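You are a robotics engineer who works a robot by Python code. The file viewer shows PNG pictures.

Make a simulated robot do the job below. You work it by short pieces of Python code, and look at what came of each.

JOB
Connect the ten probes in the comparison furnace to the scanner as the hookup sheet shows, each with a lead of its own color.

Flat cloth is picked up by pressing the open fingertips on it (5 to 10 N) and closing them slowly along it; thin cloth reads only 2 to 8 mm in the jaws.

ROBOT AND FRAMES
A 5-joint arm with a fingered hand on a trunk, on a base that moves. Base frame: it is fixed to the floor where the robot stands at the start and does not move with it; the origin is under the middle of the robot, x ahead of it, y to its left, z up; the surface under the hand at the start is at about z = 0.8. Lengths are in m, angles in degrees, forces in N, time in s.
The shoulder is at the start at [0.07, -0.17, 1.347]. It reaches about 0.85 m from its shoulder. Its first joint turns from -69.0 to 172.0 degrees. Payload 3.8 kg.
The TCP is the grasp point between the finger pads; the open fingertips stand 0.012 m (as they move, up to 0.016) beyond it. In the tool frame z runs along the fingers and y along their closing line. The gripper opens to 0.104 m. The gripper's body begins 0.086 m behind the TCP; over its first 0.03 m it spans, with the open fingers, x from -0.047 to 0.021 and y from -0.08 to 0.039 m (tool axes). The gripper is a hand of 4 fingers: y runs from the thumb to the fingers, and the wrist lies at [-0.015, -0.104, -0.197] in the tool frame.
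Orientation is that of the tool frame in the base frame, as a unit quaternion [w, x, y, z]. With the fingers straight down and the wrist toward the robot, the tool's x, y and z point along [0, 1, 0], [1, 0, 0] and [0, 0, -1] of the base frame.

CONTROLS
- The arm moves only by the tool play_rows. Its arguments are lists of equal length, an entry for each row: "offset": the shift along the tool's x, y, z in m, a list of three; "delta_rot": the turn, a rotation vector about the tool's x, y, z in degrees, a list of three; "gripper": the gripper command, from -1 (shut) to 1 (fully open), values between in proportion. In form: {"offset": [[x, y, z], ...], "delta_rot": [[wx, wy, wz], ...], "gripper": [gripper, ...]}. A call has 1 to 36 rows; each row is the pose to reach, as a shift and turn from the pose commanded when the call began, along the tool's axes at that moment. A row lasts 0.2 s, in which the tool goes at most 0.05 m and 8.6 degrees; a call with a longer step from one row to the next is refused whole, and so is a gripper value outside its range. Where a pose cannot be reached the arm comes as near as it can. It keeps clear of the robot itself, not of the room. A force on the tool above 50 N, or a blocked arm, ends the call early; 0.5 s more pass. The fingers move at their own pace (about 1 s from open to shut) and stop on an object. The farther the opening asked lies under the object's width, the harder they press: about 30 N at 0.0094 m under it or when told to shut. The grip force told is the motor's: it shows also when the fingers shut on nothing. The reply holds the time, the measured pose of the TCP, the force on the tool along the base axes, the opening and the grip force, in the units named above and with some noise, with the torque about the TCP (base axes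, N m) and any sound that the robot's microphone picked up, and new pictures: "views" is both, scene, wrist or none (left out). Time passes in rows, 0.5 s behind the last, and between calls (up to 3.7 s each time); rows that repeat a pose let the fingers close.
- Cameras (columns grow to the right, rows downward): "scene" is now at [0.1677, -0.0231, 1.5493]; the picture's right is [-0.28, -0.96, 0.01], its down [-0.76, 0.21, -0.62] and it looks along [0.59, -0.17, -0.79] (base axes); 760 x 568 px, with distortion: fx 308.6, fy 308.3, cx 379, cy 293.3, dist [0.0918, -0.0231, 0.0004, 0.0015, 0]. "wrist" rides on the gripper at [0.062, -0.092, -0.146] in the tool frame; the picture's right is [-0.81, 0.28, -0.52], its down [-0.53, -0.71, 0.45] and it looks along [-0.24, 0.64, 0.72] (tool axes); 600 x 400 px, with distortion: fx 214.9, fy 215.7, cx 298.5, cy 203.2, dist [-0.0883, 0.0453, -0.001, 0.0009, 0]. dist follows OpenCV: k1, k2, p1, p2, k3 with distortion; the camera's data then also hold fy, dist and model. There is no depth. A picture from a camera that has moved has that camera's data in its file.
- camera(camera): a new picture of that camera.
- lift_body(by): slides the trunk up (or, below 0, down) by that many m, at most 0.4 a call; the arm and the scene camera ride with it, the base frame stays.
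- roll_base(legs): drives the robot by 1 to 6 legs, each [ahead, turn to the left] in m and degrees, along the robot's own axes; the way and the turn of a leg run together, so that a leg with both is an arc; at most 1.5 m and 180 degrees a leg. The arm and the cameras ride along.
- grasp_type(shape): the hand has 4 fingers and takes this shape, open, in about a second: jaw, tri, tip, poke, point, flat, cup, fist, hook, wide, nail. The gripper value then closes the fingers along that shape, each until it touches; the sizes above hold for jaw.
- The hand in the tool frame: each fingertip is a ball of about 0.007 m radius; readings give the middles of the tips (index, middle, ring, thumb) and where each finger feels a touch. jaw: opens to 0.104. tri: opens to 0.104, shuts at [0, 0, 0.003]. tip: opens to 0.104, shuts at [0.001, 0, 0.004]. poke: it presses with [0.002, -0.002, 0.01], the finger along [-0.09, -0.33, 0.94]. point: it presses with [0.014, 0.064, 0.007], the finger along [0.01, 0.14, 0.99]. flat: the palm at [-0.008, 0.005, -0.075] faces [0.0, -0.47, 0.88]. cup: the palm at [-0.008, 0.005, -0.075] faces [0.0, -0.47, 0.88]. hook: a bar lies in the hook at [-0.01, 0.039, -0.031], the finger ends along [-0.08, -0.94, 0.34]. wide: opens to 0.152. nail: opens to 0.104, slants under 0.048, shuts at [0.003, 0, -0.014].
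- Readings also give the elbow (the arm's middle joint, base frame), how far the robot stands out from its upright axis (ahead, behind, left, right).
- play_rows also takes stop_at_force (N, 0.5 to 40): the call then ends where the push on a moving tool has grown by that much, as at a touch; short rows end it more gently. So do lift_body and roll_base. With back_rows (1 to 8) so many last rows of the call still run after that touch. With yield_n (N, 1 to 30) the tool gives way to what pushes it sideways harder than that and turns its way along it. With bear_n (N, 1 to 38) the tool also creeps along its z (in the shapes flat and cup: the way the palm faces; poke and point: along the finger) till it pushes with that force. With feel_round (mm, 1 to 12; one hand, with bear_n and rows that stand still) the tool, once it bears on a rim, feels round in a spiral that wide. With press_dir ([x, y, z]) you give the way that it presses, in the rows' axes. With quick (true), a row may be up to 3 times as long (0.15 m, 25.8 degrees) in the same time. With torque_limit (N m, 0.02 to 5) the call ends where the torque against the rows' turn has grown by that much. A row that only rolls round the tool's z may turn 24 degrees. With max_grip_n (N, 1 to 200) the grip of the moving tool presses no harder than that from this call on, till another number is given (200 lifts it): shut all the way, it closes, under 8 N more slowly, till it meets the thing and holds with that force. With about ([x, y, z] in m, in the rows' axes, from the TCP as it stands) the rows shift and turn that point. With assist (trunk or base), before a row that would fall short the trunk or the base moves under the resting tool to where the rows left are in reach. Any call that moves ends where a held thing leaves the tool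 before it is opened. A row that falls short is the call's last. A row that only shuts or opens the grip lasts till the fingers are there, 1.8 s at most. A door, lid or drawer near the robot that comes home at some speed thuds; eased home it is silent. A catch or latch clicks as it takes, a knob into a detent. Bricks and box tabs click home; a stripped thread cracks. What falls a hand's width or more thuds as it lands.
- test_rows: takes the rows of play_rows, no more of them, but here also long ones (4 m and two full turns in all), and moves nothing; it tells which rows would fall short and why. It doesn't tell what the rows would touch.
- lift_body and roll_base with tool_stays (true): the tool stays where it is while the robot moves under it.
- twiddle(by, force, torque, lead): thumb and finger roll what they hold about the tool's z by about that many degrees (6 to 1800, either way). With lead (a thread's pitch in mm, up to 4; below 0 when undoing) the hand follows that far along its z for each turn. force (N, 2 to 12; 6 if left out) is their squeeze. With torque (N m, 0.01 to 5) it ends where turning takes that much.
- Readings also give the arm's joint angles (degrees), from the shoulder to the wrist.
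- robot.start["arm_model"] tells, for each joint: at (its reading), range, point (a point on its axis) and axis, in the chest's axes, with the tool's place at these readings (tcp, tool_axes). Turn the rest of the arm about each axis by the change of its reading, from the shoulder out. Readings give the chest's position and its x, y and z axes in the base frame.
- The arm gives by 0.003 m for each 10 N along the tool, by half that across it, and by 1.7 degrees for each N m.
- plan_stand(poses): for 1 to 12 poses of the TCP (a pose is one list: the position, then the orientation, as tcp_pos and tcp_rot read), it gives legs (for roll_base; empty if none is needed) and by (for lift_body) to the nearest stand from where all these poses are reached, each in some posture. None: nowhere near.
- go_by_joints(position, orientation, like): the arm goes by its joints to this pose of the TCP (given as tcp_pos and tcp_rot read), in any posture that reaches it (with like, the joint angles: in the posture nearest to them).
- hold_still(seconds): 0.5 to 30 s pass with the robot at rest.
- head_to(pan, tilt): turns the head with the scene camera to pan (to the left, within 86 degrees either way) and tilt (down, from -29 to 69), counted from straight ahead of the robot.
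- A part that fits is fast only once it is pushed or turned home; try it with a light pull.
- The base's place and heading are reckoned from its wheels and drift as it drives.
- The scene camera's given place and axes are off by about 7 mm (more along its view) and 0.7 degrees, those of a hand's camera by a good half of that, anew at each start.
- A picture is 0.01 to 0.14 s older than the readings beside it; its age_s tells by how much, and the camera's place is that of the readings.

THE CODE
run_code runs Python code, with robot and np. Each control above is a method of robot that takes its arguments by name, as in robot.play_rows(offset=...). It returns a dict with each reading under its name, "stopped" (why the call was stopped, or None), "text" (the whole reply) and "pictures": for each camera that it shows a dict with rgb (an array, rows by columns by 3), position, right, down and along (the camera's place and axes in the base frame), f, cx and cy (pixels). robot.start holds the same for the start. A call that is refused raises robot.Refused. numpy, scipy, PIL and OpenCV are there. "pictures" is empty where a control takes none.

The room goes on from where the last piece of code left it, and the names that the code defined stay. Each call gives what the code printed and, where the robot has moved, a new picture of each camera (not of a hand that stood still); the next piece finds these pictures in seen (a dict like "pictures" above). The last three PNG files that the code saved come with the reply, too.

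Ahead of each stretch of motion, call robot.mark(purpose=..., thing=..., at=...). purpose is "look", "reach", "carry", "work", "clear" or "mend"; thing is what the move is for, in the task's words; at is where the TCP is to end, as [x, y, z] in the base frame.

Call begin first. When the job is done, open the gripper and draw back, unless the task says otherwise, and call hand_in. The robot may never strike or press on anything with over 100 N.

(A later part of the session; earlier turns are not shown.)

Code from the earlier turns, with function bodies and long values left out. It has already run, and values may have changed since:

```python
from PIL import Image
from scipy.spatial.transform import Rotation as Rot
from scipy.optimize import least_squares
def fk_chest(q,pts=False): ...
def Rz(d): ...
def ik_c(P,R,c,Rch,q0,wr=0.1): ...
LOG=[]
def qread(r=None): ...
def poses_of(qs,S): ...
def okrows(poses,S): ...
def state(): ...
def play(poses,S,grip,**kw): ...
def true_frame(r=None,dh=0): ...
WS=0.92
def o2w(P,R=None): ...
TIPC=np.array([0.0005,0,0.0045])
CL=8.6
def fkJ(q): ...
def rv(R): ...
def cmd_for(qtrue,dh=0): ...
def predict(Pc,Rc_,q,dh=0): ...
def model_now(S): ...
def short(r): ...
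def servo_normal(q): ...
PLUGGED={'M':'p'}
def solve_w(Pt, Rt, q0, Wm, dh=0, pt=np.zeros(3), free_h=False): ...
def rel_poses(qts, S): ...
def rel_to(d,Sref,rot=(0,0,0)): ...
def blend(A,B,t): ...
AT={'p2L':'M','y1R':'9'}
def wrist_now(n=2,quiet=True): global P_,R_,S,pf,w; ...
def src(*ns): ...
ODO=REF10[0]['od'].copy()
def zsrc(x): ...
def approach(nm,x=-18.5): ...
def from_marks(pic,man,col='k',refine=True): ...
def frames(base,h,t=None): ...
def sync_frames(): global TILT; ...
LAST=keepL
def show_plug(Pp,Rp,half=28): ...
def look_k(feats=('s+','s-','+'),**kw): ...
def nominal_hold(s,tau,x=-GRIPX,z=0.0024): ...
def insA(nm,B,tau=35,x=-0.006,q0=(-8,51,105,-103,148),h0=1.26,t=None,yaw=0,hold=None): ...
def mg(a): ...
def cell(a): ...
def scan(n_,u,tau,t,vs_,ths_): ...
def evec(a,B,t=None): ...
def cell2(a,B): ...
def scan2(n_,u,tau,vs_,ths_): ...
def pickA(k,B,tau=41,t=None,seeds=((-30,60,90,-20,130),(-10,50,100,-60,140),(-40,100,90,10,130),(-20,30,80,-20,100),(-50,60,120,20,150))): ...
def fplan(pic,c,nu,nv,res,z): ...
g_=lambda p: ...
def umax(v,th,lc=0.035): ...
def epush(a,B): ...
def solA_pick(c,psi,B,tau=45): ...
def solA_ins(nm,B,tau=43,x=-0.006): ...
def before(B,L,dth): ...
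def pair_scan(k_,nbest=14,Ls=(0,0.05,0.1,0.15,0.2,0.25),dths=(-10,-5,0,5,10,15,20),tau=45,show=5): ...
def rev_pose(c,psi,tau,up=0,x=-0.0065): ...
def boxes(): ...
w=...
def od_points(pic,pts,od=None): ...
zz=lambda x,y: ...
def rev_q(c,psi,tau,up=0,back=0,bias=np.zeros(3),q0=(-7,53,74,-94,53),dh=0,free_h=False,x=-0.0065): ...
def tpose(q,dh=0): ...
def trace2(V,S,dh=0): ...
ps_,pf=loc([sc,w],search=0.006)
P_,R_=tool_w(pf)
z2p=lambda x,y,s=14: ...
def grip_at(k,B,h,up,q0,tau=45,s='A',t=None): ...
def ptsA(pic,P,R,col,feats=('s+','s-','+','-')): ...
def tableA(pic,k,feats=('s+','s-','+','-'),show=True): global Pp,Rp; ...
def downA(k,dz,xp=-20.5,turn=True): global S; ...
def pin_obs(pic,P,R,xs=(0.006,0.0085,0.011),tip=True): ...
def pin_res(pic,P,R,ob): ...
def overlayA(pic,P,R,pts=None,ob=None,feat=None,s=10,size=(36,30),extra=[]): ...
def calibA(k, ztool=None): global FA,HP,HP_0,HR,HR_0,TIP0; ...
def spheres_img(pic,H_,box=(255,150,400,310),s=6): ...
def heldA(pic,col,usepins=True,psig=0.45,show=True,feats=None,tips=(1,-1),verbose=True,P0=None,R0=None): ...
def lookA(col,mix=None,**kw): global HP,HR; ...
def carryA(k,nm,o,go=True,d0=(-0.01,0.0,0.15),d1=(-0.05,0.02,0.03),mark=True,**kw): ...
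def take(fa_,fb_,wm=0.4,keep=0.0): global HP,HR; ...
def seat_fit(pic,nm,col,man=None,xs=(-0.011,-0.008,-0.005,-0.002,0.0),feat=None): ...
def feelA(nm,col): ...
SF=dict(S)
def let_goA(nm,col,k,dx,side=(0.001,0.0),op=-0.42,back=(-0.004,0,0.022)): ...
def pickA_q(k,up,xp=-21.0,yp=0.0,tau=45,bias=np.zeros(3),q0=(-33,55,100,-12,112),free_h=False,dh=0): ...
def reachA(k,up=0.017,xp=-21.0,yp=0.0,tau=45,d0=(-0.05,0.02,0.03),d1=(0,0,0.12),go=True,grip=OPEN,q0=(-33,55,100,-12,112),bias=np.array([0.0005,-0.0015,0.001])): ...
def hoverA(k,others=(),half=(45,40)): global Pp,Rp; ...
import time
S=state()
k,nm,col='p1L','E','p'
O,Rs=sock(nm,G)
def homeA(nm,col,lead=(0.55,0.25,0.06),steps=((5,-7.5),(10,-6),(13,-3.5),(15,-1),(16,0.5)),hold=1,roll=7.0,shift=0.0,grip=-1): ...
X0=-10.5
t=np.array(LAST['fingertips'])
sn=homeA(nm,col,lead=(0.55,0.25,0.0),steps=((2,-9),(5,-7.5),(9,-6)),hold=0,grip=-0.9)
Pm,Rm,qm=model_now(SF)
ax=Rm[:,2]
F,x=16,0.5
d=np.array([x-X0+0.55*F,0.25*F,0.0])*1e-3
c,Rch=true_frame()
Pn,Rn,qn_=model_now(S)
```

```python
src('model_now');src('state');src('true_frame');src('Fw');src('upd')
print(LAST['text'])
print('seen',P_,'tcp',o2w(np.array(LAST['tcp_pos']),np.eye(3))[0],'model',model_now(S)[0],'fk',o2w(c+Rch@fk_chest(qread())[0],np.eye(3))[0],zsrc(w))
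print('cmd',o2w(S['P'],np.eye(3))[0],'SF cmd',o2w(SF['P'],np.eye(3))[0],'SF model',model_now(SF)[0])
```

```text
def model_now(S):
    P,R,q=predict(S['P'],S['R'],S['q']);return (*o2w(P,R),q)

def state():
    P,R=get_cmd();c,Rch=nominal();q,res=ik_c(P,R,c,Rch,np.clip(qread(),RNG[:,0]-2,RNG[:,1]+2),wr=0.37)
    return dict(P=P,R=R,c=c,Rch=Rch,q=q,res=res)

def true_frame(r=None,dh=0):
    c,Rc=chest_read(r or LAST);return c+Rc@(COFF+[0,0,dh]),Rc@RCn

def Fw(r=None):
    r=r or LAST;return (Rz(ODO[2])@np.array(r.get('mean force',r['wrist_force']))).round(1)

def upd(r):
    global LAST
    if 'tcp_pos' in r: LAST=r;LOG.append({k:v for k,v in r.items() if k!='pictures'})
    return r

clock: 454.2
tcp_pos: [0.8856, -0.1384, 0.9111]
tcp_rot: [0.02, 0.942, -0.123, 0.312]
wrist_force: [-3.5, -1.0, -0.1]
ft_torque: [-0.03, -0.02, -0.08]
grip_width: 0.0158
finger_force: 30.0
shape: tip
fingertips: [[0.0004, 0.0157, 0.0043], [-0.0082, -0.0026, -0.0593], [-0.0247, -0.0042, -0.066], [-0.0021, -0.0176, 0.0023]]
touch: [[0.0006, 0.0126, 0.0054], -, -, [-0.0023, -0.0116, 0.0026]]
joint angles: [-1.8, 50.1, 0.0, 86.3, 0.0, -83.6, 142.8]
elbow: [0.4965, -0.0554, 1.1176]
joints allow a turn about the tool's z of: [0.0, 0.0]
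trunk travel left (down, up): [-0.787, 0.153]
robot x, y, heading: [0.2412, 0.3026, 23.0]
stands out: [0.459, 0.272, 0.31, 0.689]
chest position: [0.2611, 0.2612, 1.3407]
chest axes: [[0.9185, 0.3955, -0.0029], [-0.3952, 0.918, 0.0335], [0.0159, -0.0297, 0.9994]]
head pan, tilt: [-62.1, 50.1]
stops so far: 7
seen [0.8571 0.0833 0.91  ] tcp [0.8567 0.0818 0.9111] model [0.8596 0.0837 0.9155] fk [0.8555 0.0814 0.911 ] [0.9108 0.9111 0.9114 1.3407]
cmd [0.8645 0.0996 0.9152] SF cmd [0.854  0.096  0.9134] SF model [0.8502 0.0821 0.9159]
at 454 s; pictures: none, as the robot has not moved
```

```python
def best_cmd(Pt,Rt,S,lag,tol=0.003,wrot=0.05,wg=0.3,x0=None):
    # command whose unloaded pose puts the pinch at Pt (world) with the smallest loaded gap
    Q=Rz(ODO[2])
    def ev(x):
        P=S['P']+x[:3]*1e-3;R=Rot.from_rotvec(np.radians(x[3:])).as_matrix()@S['R']
        qn,res=ik_c(P,R,S['c'],S['Rch'],S['q'],wr=0.37);Pp_,Rp_,q=predict(P,R,qn);Pw,Rw=o2w(Pp_,Rp_)
        return P,R,qn,res,Pw,Rw,Q@(P-Pp_)+lag,q
    def f(x):
        P,R,qn,res,Pw,Rw,g,q=ev(x)
        return np.r_[(Pw+Rw@TIPC-Pt)*1e3*3,wrot*np.degrees(rv(Rw@Rt.T))*10,wg*max(0,np.linalg.norm(g)*1e3-19),5*max(0,np.linalg.norm(res[:3])-tol)*1e3]
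    s=least_squares(f,np.zeros(6) if x0 is None else x0,diff_step=None,x_scale=1,jac='3-point',xtol=1e-6,ftol=1e-6,max_nfev=25) if False else None
    x=np.zeros(6) if x0 is None else np.array(x0,float)
    for it in range(12):
        f0=f(x);J=np.array([(f(x+0.1*np.eye(6)[i])-f0)/0.1 for i in range(6)]).T
        st=-np.linalg.solve(J.T@J+0.02*np.eye(6),J.T@f0)
        for a in (1,0.5,0.25,0.1):
            if (f(x+a*st)**2).sum()<(f0**2).sum(): x=x+a*st;break
        else: break
    P,R,qn,res,Pw,Rw,g,q=ev(x)
    print('x',x.round(1),'pos err',((Pw+Rw@TIPC-Pt)*1e3).round(1),'turn err',np.degrees(rv(Rw@Rt.T)).round(1),'ik res %.1f'%(np.linalg.norm(res[:3])*1e3),'gap',(g*1e3).round(1),'%.1f'%(np.linalg.norm(g)*1e3),'dq',(q-qn).round(1))
    return (P,R),x
S=state();Pm,Rm,qm=model_now(S);lag0=(Pm-o2w(np.array(LAST['tcp_pos']),np.eye(3))[0]);print(lag0*1e3)
t0=time.time()
for tol in (0.0005,0.003,0.005):
    d=np.array([6+0.55*10,0.25*8,0.5])*1e-3
    p,x=best_cmd(Pm+Rm@TIPC+d,Rot.from_rotvec(np.radians(Rm[:,2]*3)).as_matrix()@Rm,S,lag0+np.array([5.5,2,0.5])*1e-3,tol=tol,wg=1.0)
    print(okrows([p],S),time.time()-t0)
```

```text
[2.9082 1.8994 4.4326]
x [10.4 -1.   1.4  1.6 -4.   1. ] pos err [-0.1  0.   0.1] turn err [ 0.5 -3.7  3.3] ik res 0.9 gap [12.5 19.3  5.6] 23.7 dq [-4.7  2.   8.6 -7.1  3.8]
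None 3.6599090099334717
x [ 8.2 -5.7  4.6  1.7 -1.2 -1.6] pos err [-0.  0.  0.] turn err [-0.  -1.   0.8] ik res 3.1 gap [11.2 14.1  8.8] 20.1 dq [-4.3  1.3  8.6 -6.9  3.5]
None 6.462841033935547
x [ 7.3 -7.2  5.6  1.8 -0.2 -2.5] pos err [ 0.  0. -0.] turn err [-0.1 -0.1 -0.1] ik res 3.9 gap [10.6 12.4  9.8] 19.0 dq [-4.2  1.2  8.6 -6.8  3.4]
row 1 (row 1: the arm can't take that pose from this posture; short by 0.007 m and 2.0 degrees; no clear posture reaches the last pose from here; with assist the robot looks for a place from which the rows are in reach) 9.925393104553223
at 454 s; pictures: scene, wrist
```

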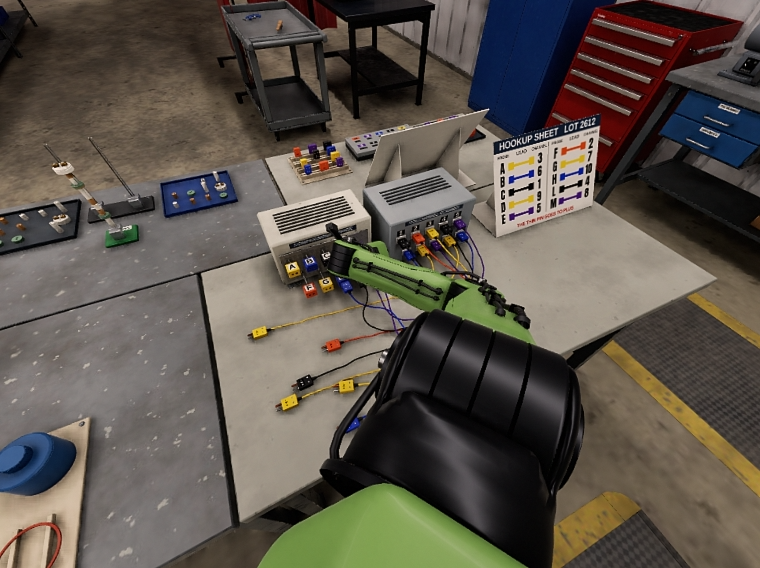

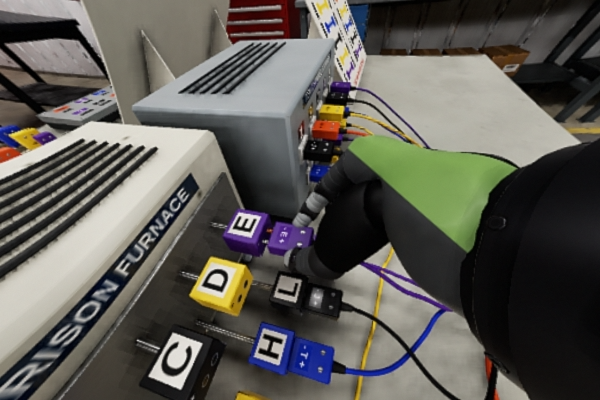

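```python
S=state();Pm,Rm,qm=model_now(S)
d=np.array([6+0.55*11,0.25*9,0.5])*1e-3
p,x=best_cmd(Pm+Rm@TIPC+d,Rot.from_rotvec(np.radians(Rm[:,2]*3)).as_matrix()@Rm,S,lag0+np.array([6,2.2,0.5])*1e-3,tol=0.002,wg=1.0)
ps=[blend((S['P'],S['R']),p,t) for t in (0.35,0.65,0.87,1,1)];f=okrows(ps,S);print(f)
SM=dict(S)
if not f:
    r=play(ps,S,-0.9);short(r);print('gap to command %.1f'%(np.linalg.norm(np.array(r['tcp_pos'])-ps[-1][0])*1e3));feelA(nm,col);print('snap' in r['text'])
```

```text
x [ 9.7 -3.7  3.3  1.7 -2.6 -0.2] pos err [-0.1  0.   0. ] turn err [ 0.3 -2.4  2.1] ik res 2.2 gap [12.3 16.4  7.5] 21.8 dq [-4.5  1.6  8.6 -7.   3.6]
None
t 455.4 F [-19.6   4.1   5.6] now [-19.6   4.1   5.6] T [0.15, 0.04, -0.05] tilt [1.7  0.05] w 0.0149 29.5 [ -0.7  49.8  84.  -81.6 144.4] []
gap to command 24.2
tips [[0.2, 16.5, 4.5], [-6.9, -15.9, 2.4]] in socket frame [[-24.5, -17.5, -0.2], [-30.3, 15.3, -0.7]] hand [ 3.9  7.  -1.7] [[-0.0001, 0.0126, 0.0039], None, None, [-0.0046, -0.012, 0.0025]]
force [-19.6   4.1   5.6] moment at the pins [ 0.112  0.161 -0.199]
seat: face at -4.9 side [ 0.  -0.1] deg [0.4 1.3 1.9] cost 2.9 ['s+', 's-', '+', '-']
False
at 455 s; pictures: scene, wrist, a.png
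```

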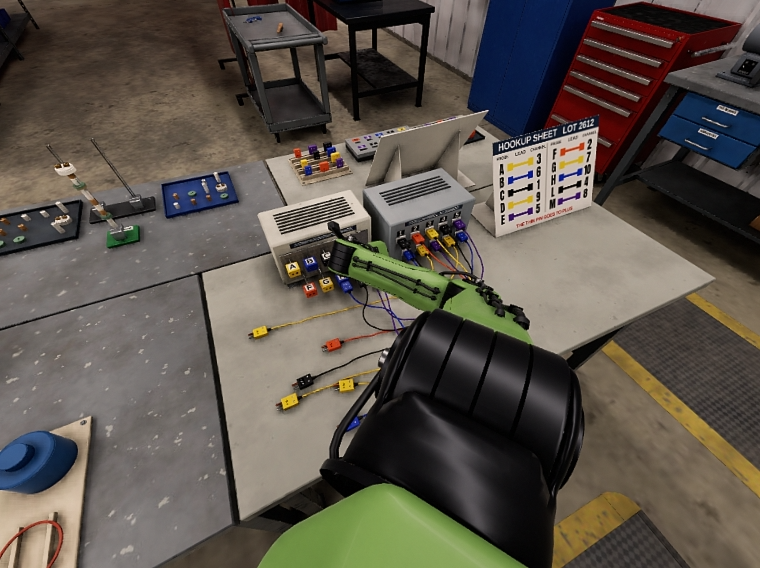

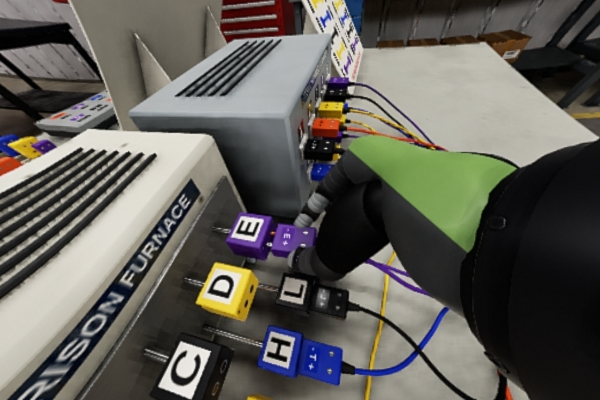

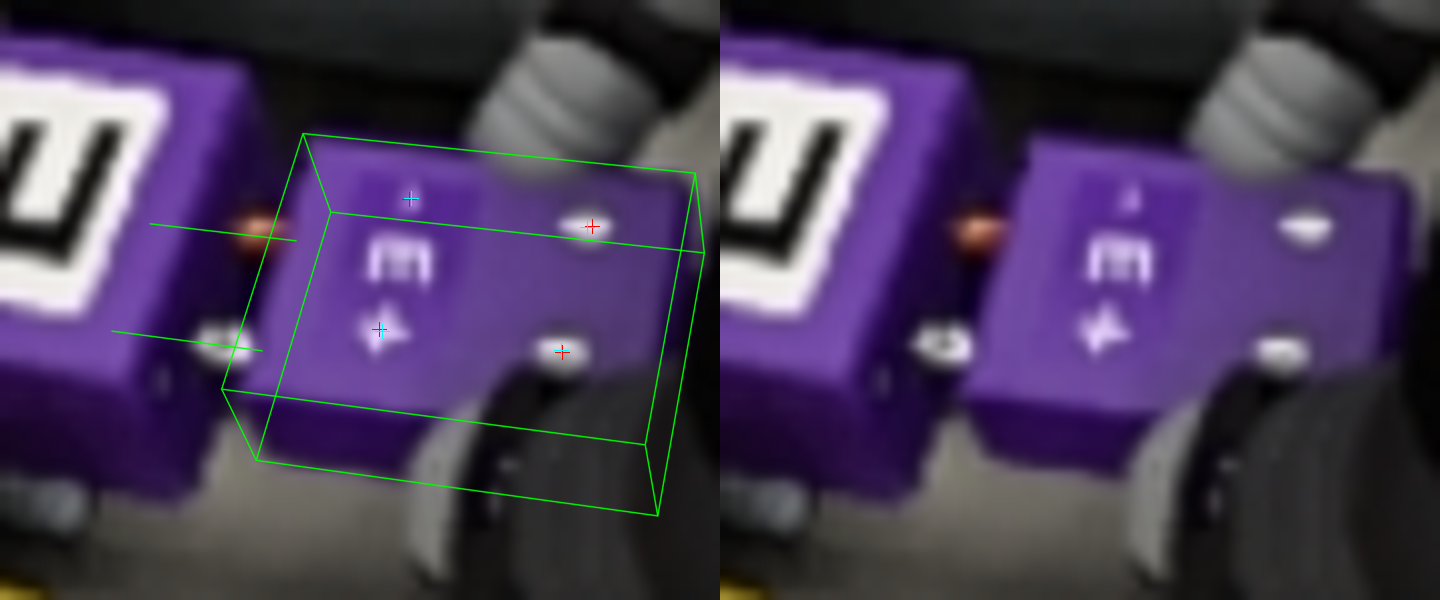

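```python
S=state();Pm,Rm,qm=model_now(S);Pa=o2w(np.array(LAST['tcp_pos']),np.eye(3))[0];lag=Pm-Pa
print('lag',(lag*1e3).round(1),'gap',((o2w(S['P'],np.eye(3))[0]-Pa)*1e3).round(1),'qm',qm.round(1),qread(),'qn',S['q'].round(1))
# joint torques from the wrench, and joint deflections
def jt(r):
    c,Rch=true_frame(r);p1,R1,Jp,Jr=fkJ(qread(r));return (Rch@Jp).T@np.array(r['wrist_force'])+(Rch@Jr).T@np.array(r['ft_torque'])
for l in LOG[-4:]: print(l['clock'],qread(l),jt(l).round(2),l['wrist_force'])
p1,R1,Jp,Jr=fkJ(qm);c,Rch=true_frame();print((Rz(ODO[2])@Rch@Jp*np.pi/180*1e3).round(1))
```

```text
lag [12.5 16.8  8.6] gap [13.7 19.3  6.4] qm [  0.3  49.8  84.5 -79.3 143.7] [ -0.7  49.8  84.  -81.6 144.4] qn [  4.2  48.4  76.1 -73.4 140.6]
452.2 [ -7.4  52.4  91.4 -82.9 145. ] [-0.24 -0.67  0.09  0.07 -0.05] [-0.1, 0.8, -0.9]
453.2 [ -5.2  51.6  89.  -82.5 142.5] [-0.42  0.21 -0.43 -0.28  0.04] [-1.0, -1.0, 0.2]
454.2 [ -1.8  50.1  86.3 -83.6 142.8] [-1.5  -0.26 -0.95 -0.83  0.01] [-3.5, -1.0, -0.1]
455.4 [ -0.7  49.8  84.  -81.6 144.4] [-3.6  -3.95  1.09 -2.24 -0.27] [-18.1, 8.5, 5.6]
[[ 5.7  4.3  1.2  2.6  0.4]
 [ 4.  -5.8  6.3  2.8 -0.2]
 [ 6.4  7.8  3.9  0.7  0.5]]
at 455 s; pictures: scene, wrist
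```

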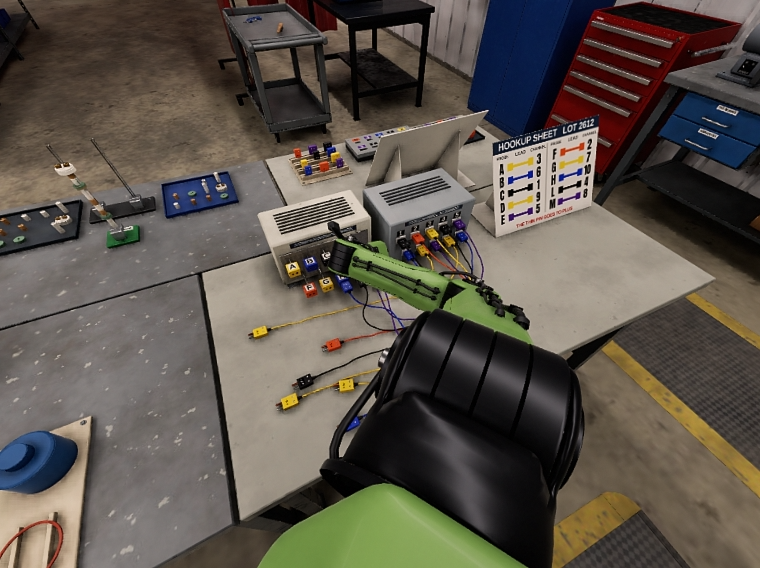

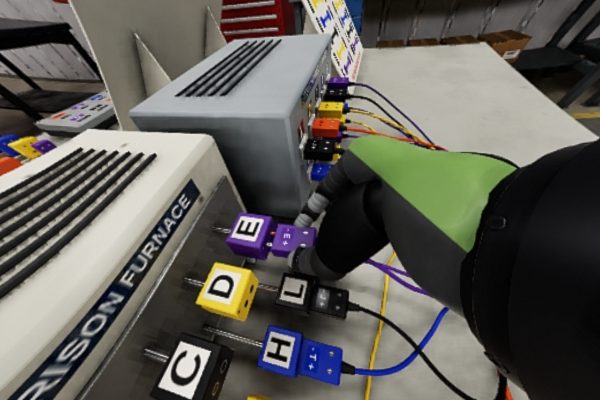

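```python
def nudge(d,S,rot=(0,0,0),extra=0.0):
    # command for a small world shift d (mm) of the unloaded hand, keeping the present offset from the arm's manifold (scaled up by extra)
    c,Rch=true_frame();q=qread();p1,R1,Jp,Jr=fkJ(q);Q=Rz(ODO[2])@Rch
    J=np.r_[Q@Jp,0.03*Q@Jr];dq=np.degrees(np.linalg.lstsq(J,np.r_[np.array(d)*1e-3,0.03*np.radians(rot)],rcond=None)[0])
    (P0,R0),(P1,R1_)=poses_of([S['q'],S['q']+dq],S);k_=1+extra
    return (P1+(S['P']-P0)*k_,Rot.from_rotvec(rv(S['R']@R0.T)*k_).as_matrix()@R1_),dq
S=state();p,dq=nudge((-1.5,3.2,2.0),S,extra=0.3);print(dq.round(2),(Rz(ODO[2])@(p[0]-S['P'])*1e3).round(1),np.degrees(rv(p[1]@S['R'].T)).round(2))
g=(o2w(p[0],np.eye(3))[0]-Pa)*1e3-[-1,2.3,1.2];print('gap then',g.round(1),np.linalg.norm(g))
f=okrows([p],S);print(f)
if not f and np.linalg.norm(g)<24.6:
    r=play([p],S,-0.9);short(r);print('gap to command %.1f'%(np.linalg.norm(np.array(r['tcp_pos'])-p[0])*1e3));feelA(nm,col);print('snap' in r['text'])
```

```text
[-0.06 -0.05  0.84 -0.78  0.04] [-1.4  2.9  2.4] [0.18 0.05 0.07]
gap then [13.3 19.9  7.6] 25.07472338791261
None
at 455 s; pictures: scene, wrist
```

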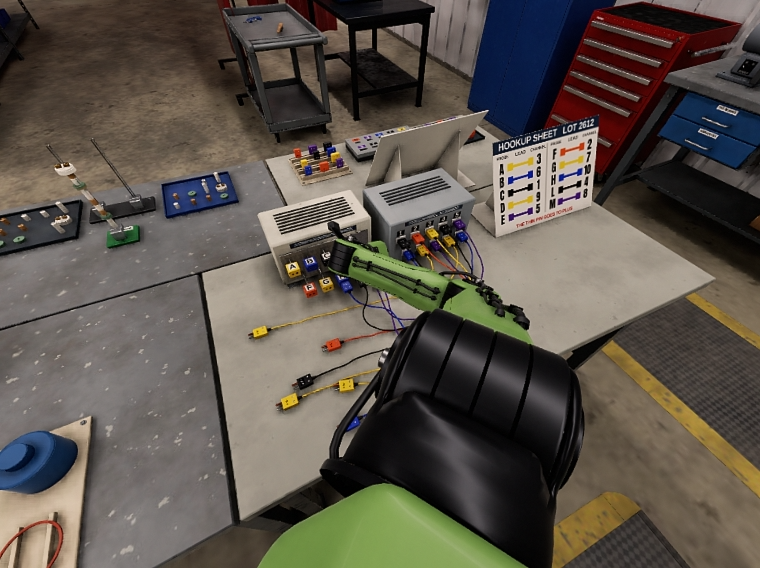

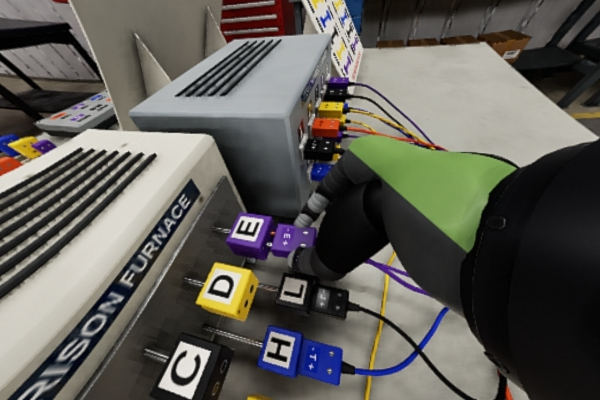

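```python
p,dq=nudge((-2.6,2.9,1.8),S,extra=0.6);print(dq.round(2),(Rz(ODO[2])@(p[0]-S['P'])*1e3).round(1))
g=(o2w(p[0],np.eye(3))[0]-Pa)*1e3-[-1.4,2.3,1.2];print('gap then',g.round(1),np.linalg.norm(g))
f=okrows([p],S);print(f)
if not f and np.linalg.norm(g)<24.6:
    r=play([p],S,-0.9);short(r);print('gap to command %.1f'%(np.linalg.norm(np.array(r['tcp_pos'])-p[0])*1e3));feelA(nm,col);print('snap' in r['text'])
```

```text
[-0.33  0.01  1.07 -0.86  0.25] [-2.8  2.1  2.6]
gap then [12.3 19.1  7.8] 24.00480407079932
row 1 (row 1: the arm can't take that pose from this posture; short by 0.005 m and 1.0 degrees; no clear posture reaches the last pose from here; with assist the robot looks for a place from which the rows are in reach)
at 455 s; pictures: scene, wrist
```

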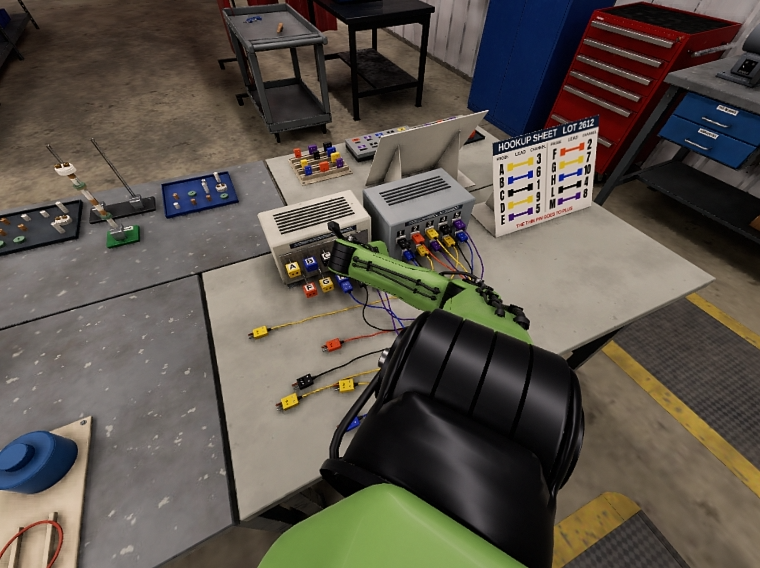

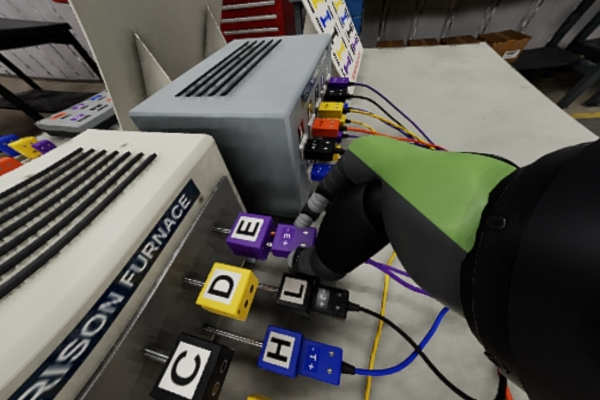

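```python
p,dq=nudge((-2.6,2.8,1.8),S,extra=0.25);print(dq.round(2),(Rz(ODO[2])@(p[0]-S['P'])*1e3).round(1))
g=(o2w(p[0],np.eye(3))[0]-Pa)*1e3-[-1.4,2.3,1.2];print('gap then',g.round(1),np.linalg.norm(g))
f=okrows([p],S);print(f)
if not f and np.linalg.norm(g)<24.6:
    r=play([p],S,-0.9);short(r);print('gap to command %.1f'%(np.linalg.norm(np.array(r['tcp_pos'])-p[0])*1e3));feelA(nm,col);print('snap' in r['text'])
```

```text
[-0.34  0.02  1.07 -0.86  0.26] [-2.5  2.5  2.1]
gap then [12.6 19.5  7.3] 24.336110273599957
None
t 456.0 F [-13.5  -3.1  -0.7] now [-13.5  -3.1  -0.7] T [0.06, 0.08, -0.16] tilt [1.87 0.1 ] w 0.0154 30.5 [ -1.1  50.   85.2 -82.4 144.7] []
gap to command 24.9
tips [[-0.8, 18.4, 4.2], [-6.3, -14.7, 1.9]] in socket frame [[-24.7, -18.2, 1.4], [-29.5, 15.1, 2.0]] hand [ 4.   6.8 -1.5] [[-0.0005, 0.0143, 0.0031], None, None, [-0.005, -0.0116, 0.0019]]
force [-13.5  -3.1  -0.7] moment at the pins [ 0.06  -0.016 -0.067]
seat: face at -3.7 side [-0.1 -0. ] deg [0.6 1.2 2.8] cost 1.6 ['s+', 's-', '+', '-']
False
at 456 s; pictures: scene, wrist, a.png
```

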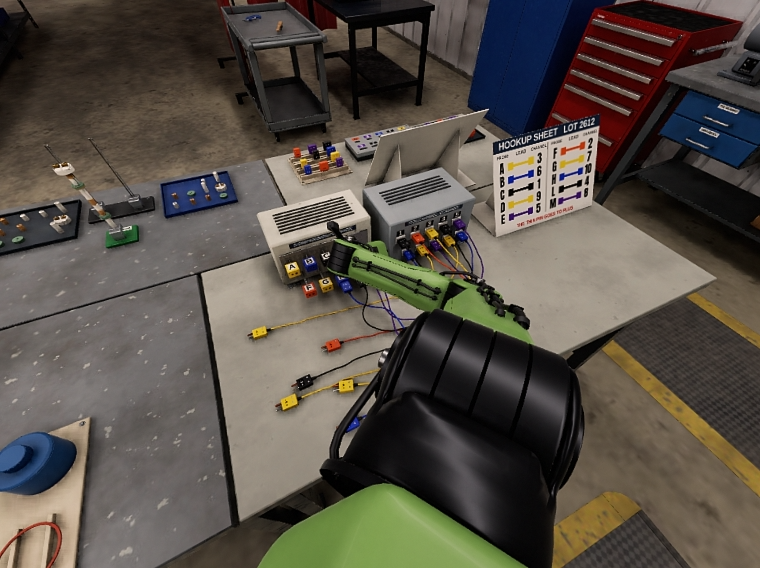

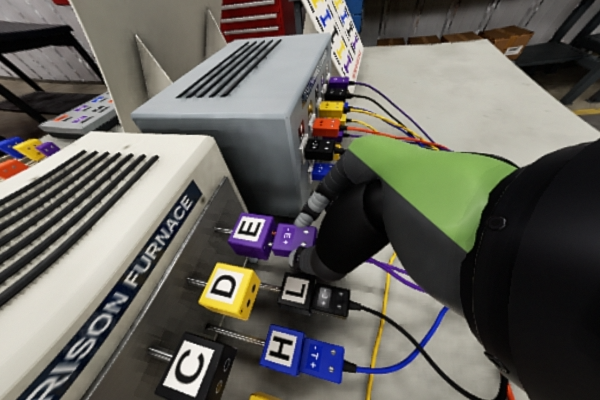

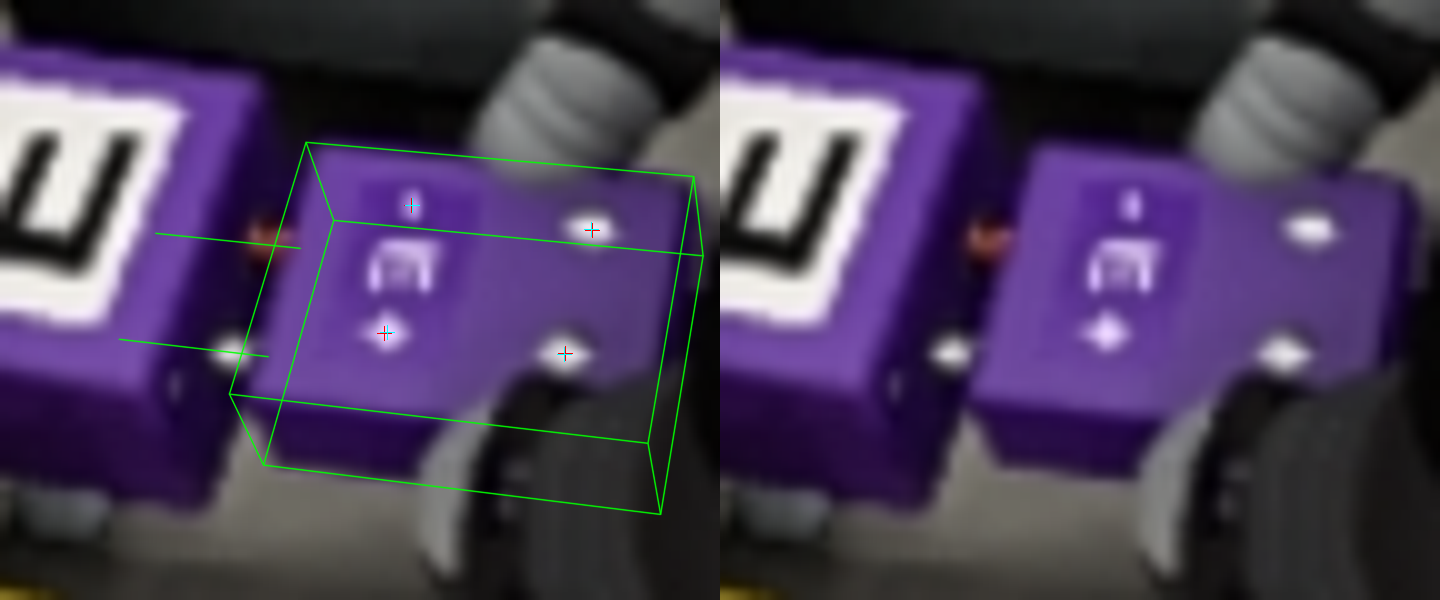

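```python
S=state();Pa=o2w(np.array(LAST['tcp_pos']),np.eye(3))[0];print('gap',((o2w(S['P'],np.eye(3))[0]-Pa)*1e3).round(1))
Pt=np.array(LAST['tcp_pos']);qq=LAST['tcp_rot'];Rt=Rot.from_quat([qq[1],qq[2],qq[3],qq[0]]).as_matrix()
qn,res=ik_c(Pt,Rt,S['c'],S['Rch'],S['q'],wr=0.37);Pp_,Rp_,q_=predict(Pt,Rt,qn);print('if reset: ik res',(res[:3]*1e3).round(1),'move',(Rz(ODO[2])@(Pp_-Pt)*1e3).round(1),(q_-qn).round(1))
ax=R_[:,2]
for rl,pt in ((0,0),(3,0),(3,-3),(3,-6)):
    p,dq=nudge((5.5,0.5,0.3),S,rot=ax*rl+np.array([0,pt,0]));print(rl,pt,dq.round(2),(Rz(ODO[2])@(p[0]-S['P'])*1e3).round(1),okrows([p],S))
    a=predict(p[0],p[1],S['q']+dq,);b=predict(S['P'],S['R'],S['q']);print('   model move',(Rz(ODO[2])@(a[0]-b[0])*1e3).round(1),(a[2]-S['q']-dq).round(1))
```

```text
gap [11.3 20.9  7.9]
if reset: ik res [ 2.7  2.4 -3. ] move [-0.8 -5.1 -4.4] [-4.   1.1  8.6 -6.8  3.2]
0 0 [ 1.27 -0.3  -1.31  0.58 -0.99] [5.1 0.9 0.5] None
   model move [ 4.8  0.2 -0.3] [-4.2  1.4  8.6 -6.9  3.3]
3 0 [ 2.51 -0.95 -1.98 -0.9   0.46] [5.  2.1 0. ] None
   model move [ 4.6  1.4 -1.1] [-4.2  1.3  8.6 -6.9  3.2]
3 -3 [ 0.46 -0.23 -0.86  1.31  3.72] [5.1 0.6 0.6] None
   model move [ 4.9 -0.2  0.2] [-4.3  1.5  8.6 -6.9  3.4]
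3 -6 [-1.58  0.49  0.27  3.51  6.99] [ 4.8 -0.2  1.3] None
   model move [ 4.9 -1.1  1.5] [-4.3  1.7  8.6 -6.9  3.5]
at 456 s; pictures: scene, wrist
```

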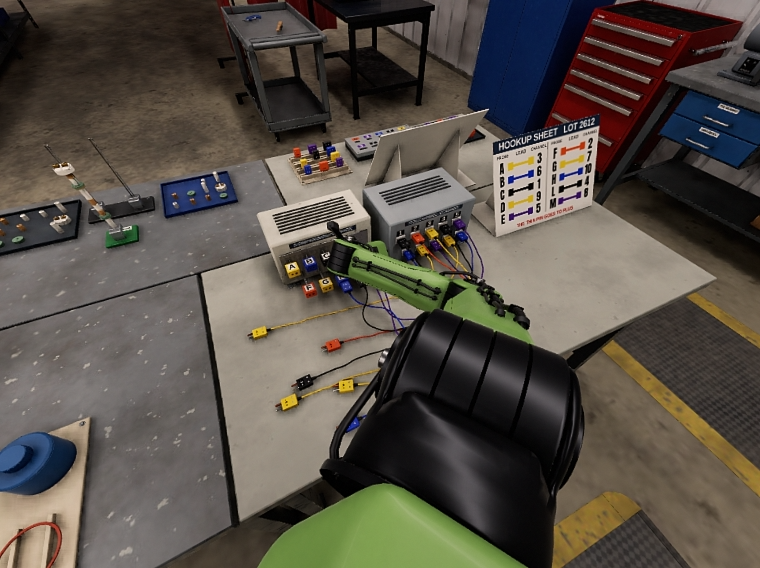

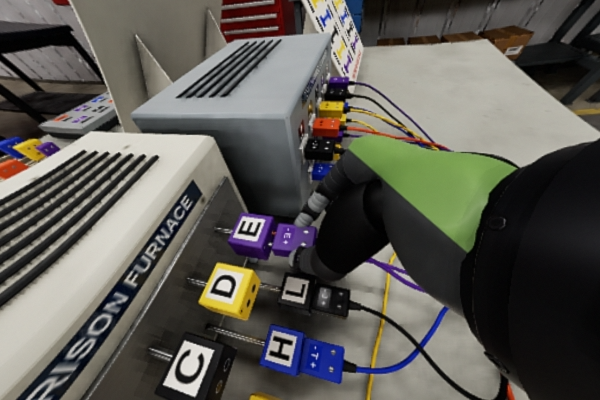

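```python
p,dq=nudge((6.2,1.0,0.3),S,rot=ax*3+np.array([0,-2,0]));f=okrows([p],S);print(f)
if not f:
    r=play([p],S,-0.9);short(r);print('gap to command %.1f'%(np.linalg.norm(np.array(r['tcp_pos'])-p[0])*1e3));feelA(nm,col);print('snap' in r['text'])
```

```text
None
t 456.6 F [-19.4  -0.2   2.5] now [-19.4  -0.2   2.5] T [0.08, 0.1, -0.15] tilt [1.81 0.05] w 0.0155 29.7 [  0.1  49.4  83.9 -82.4 147.2] []
gap to command 27.7
tips [[-0.8, 18.4, 4.2], [-7.4, -15.0, 0.5]] in socket frame [[-23.1, -17.8, 0.2], [-28.0, 16.1, 2.3]] hand [ 6.   5.4 -4. ] [[-0.0008, 0.0141, 0.0047], None, None, [-0.0067, -0.0108, 0.0007]]
force [-19.4  -0.2   2.5] moment at the pins [ 0.056  0.073 -0.14 ]
seat: face at -2.8 side [ 0.1 -0.2] deg [0.5 0.3 3.1] cost 2.3 ['s+', 's-', '+', '-']
False
at 457 s; pictures: scene, wrist, a.png
```

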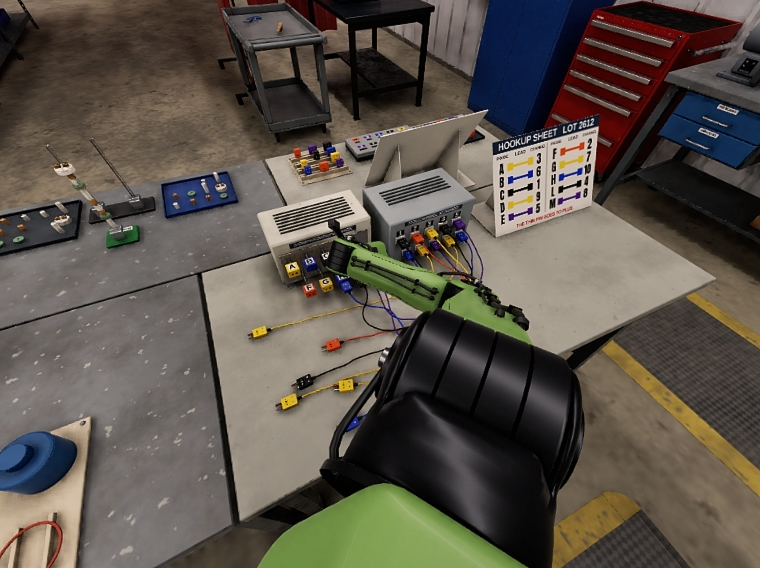

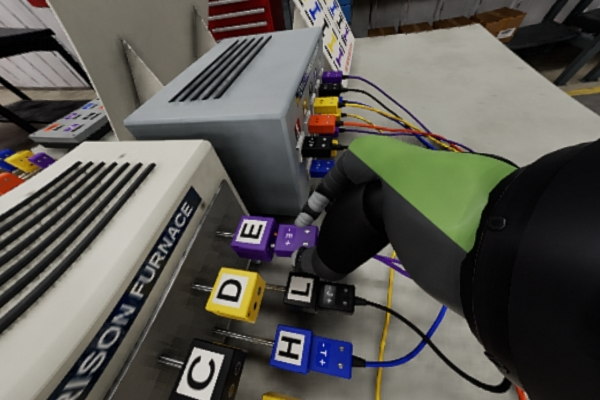

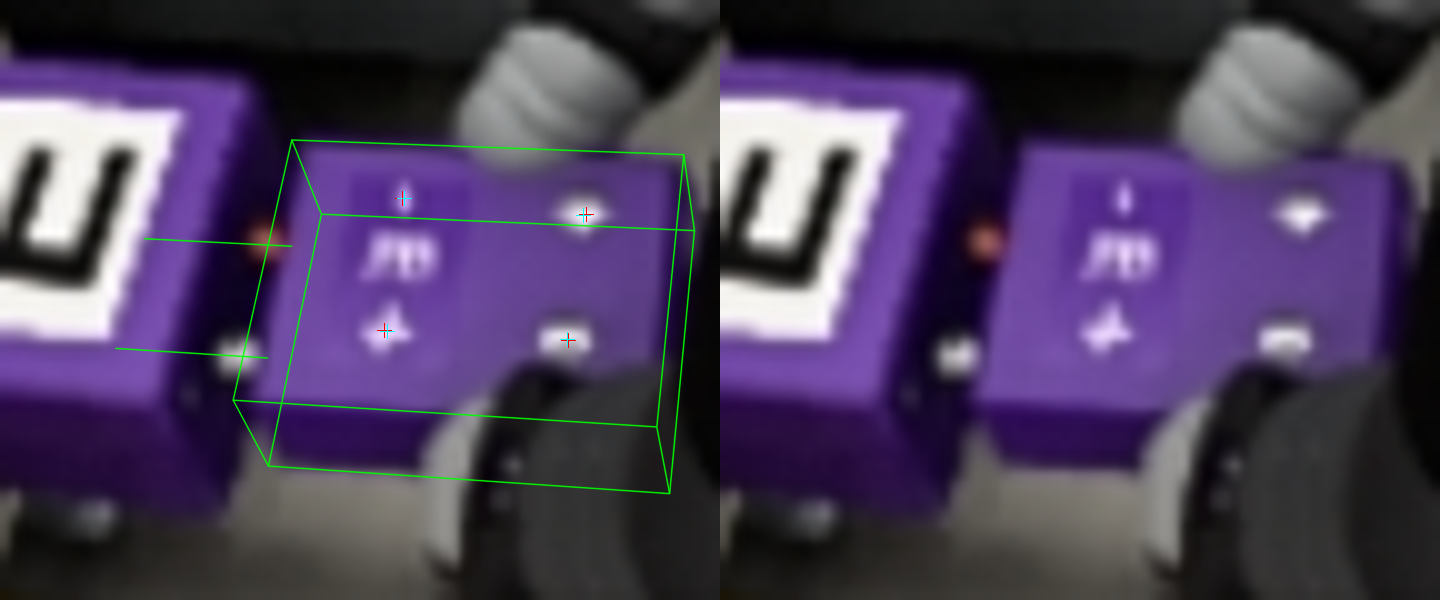

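```python
S=state();ax=R_[:,2]
p,dq=nudge((3.5,3.6,1.3),S,rot=ax*1.5+np.array([0,-1,0]));f=okrows([p],S);print(f)
if not f:
    r=play([p],S,-0.9);short(r);print('gap to command %.1f'%(np.linalg.norm(np.array(r['tcp_pos'])-p[0])*1e3));feelA(nm,col);print('snap' in r['text'])
```

```text
None
t 457.6 F [0.9 1.5 6.4] now [0.9 1.5 6.4] T [0.01, 0.03, 0.0] tilt [1.83 0.2 ] w 0.0159 29.7 [  0.2  49.1  83.8 -83.2 148.7] ['heard: snap', 'stopped in row 1: the arm was blocked; the commanded pose is now the measured one']
gap to command 31.6
tips [[1.2, 17.9, 4.6], [-5.2, -15.6, 2.1]] in socket frame [[-20.9, -16.6, -1.3], [-23.8, 17.4, 0.3]] hand [ 6.7  5.1 -5.8] [[0.0003, 0.0143, 0.0035], None, None, [-0.0042, -0.0114, 0.0013]]
force [0.9 1.5 6.4] moment at the pins [ 0.005  0.207 -0.041]
seat: face at 1.0 side [ 0.2 -0.2] deg [-0.  -2.7  2.2] cost 1.7 ['s+', 's-', '+', '-']
True
at 458 s; pictures: scene, wrist, a.png
```

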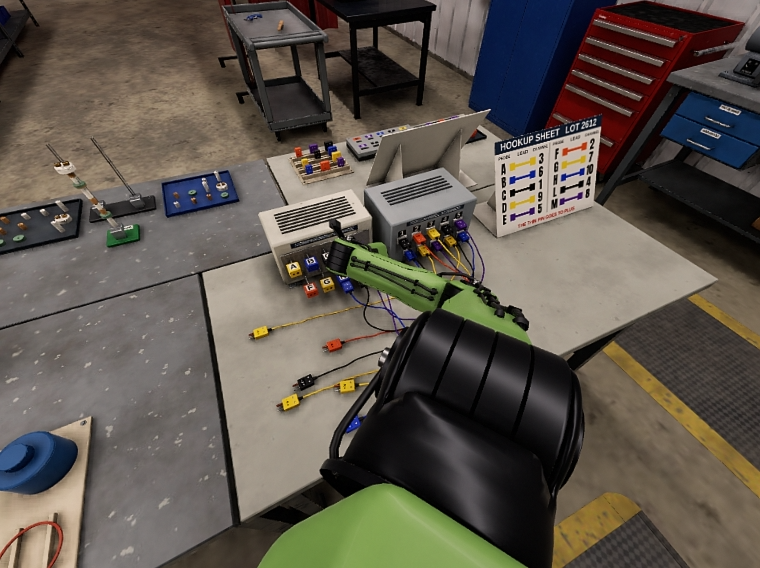

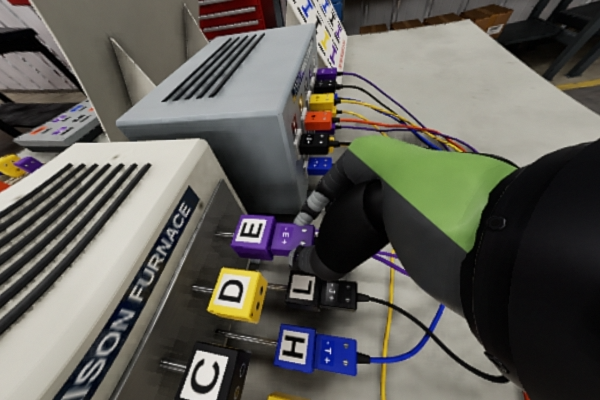

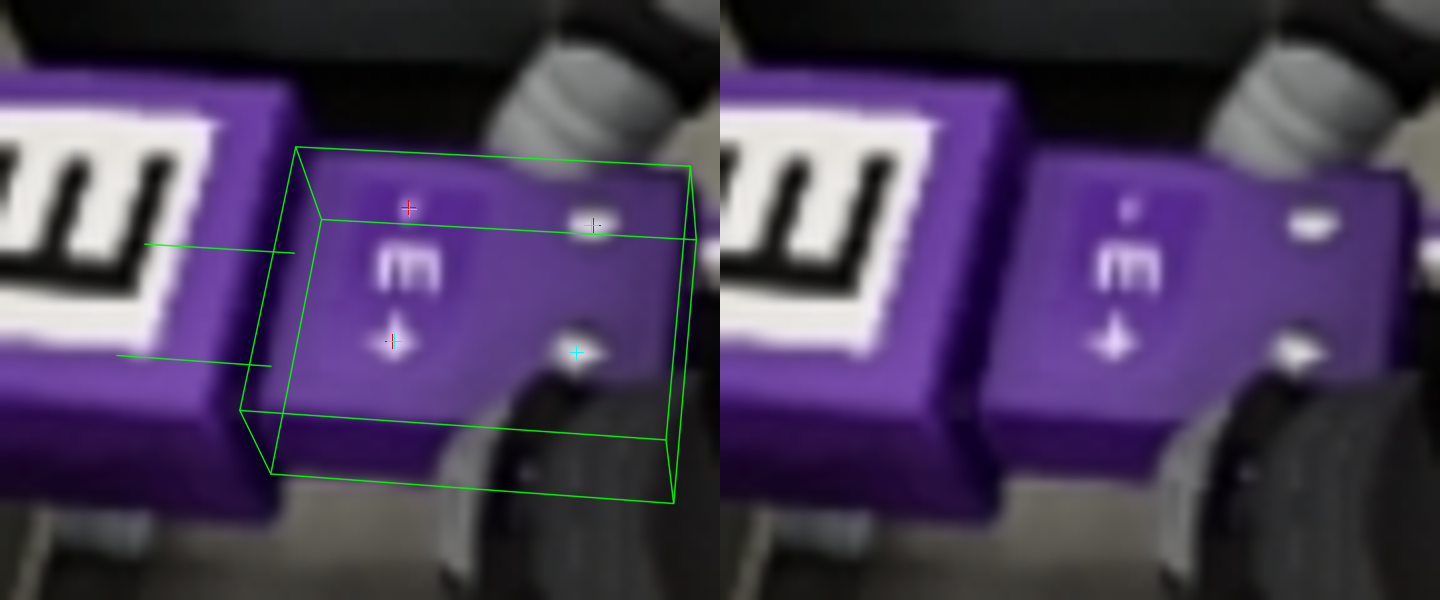

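```python
S=state();print(okrows([(S['P'],S['R'])],S),S['res'].round(4))
Pm,Rm,qm=model_now(S);print('model',Pm.round(4),qm.round(1),'read',qread(),'seen',P_.round(4))
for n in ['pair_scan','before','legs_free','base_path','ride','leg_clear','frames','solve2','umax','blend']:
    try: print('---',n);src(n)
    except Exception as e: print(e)
```

```text
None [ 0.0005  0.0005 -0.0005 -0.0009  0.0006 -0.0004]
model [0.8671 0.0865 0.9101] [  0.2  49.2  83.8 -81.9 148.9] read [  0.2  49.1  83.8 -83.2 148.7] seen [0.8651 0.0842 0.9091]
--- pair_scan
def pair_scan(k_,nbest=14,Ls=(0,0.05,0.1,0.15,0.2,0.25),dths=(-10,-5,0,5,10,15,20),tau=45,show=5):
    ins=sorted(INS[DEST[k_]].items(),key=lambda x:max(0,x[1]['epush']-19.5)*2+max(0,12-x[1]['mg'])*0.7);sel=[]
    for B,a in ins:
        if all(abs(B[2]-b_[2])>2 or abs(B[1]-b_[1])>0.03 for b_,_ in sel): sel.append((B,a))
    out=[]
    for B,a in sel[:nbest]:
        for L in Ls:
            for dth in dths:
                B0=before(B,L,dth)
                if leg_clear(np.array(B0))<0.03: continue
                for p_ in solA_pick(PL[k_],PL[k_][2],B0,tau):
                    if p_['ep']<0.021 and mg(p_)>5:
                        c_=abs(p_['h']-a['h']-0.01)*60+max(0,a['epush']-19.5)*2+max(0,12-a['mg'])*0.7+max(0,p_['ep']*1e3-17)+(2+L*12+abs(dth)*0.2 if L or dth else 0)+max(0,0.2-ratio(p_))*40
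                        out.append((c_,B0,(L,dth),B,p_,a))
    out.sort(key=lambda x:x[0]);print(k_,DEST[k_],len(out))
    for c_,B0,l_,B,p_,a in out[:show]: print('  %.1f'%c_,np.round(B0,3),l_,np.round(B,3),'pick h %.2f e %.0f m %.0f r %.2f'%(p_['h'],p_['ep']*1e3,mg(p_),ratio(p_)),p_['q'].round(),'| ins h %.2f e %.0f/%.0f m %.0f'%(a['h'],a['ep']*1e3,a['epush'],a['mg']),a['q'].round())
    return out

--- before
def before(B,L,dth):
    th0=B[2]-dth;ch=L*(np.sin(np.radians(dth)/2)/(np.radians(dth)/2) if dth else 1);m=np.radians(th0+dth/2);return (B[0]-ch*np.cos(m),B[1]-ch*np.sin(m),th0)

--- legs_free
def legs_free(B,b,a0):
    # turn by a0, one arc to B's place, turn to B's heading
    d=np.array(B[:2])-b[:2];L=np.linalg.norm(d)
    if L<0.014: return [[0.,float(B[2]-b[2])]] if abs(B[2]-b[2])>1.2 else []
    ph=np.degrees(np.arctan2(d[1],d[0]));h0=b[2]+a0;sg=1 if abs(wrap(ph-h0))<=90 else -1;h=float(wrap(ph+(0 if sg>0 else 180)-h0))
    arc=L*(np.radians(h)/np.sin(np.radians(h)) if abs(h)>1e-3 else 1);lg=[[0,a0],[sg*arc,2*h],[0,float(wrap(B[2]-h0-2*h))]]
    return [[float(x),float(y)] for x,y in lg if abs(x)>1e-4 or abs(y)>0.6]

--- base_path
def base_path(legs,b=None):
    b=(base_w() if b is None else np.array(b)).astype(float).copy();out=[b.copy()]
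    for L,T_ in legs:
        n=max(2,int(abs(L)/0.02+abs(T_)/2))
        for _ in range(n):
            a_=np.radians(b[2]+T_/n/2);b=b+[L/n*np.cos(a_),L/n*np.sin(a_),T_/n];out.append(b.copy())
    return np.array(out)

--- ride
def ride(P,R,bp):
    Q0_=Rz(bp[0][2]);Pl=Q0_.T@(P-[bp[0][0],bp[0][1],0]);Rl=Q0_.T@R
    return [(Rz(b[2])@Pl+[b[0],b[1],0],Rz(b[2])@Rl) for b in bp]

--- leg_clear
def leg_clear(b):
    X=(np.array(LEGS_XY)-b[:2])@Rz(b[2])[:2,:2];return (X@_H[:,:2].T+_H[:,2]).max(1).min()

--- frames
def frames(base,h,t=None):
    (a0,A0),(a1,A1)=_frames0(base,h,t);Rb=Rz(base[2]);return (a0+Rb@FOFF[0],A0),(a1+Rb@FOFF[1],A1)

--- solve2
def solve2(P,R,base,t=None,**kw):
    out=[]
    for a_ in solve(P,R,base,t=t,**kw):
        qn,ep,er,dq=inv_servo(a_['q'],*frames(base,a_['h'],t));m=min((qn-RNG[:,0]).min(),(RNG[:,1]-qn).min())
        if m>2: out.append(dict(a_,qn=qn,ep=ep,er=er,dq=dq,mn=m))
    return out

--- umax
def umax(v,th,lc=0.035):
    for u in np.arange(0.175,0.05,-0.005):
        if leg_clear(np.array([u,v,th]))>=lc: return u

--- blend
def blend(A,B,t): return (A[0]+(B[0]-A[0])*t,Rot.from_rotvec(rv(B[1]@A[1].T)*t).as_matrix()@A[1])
at 458 s; pictures: scene, wrist
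```

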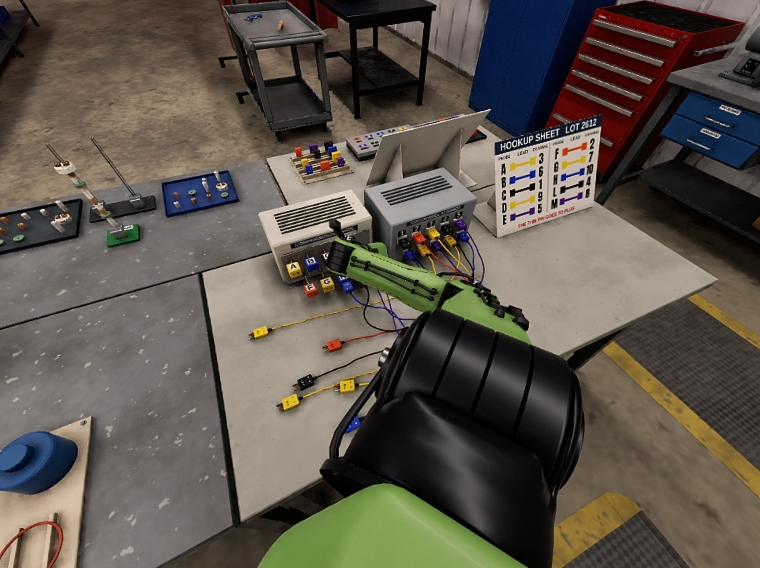

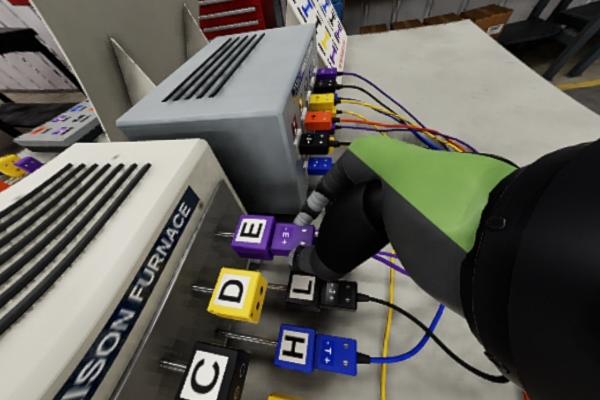

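```python
S=state();a=rel_to([-0.0015,-0.0005,0.002],S);b=rel_to([-0.008,0,0.024],S)
ps=[a,a,blend(a,b,0.4),b];f=okrows(ps,S);print(f)
if not f:
    robot.mark(purpose='clear',thing='plug in E',at=b[0].tolist())
    r=play(ps,S,-0.42);short(r);print(r.get('touch'));PLUGGED[nm]=col;AT[k]=nm
    wrist_now(3,False);seat_fit(pf,nm,col)
    Image.fromarray(w['rgb']).resize((1200,800),Image.LANCZOS).save('b.png')
```

```text
None
t 458.9 F [ 0.7 -0.  -0.6] now [ 0.7 -0.  -0.6] T [0.02, 0.0, -0.02] tilt [1.92 0.21] w 0.0288 0.0 [ -1.8  51.2  88.7 -87.3 150.3] []
None
loc ['D,'] rms 0.07 pe [[0.7, 0.6, 0.1, 0.0, -0.0, 0.0]] base [ 0.128  0.361 36.711]
seat: face at 1.6 side [ 0.6 -0.2] deg [ 2.9 -4.   5.1] cost 18.3 ['s+', 's-', '+', '-']
at 459 s; pictures: scene, wrist, a.png, b.png
```

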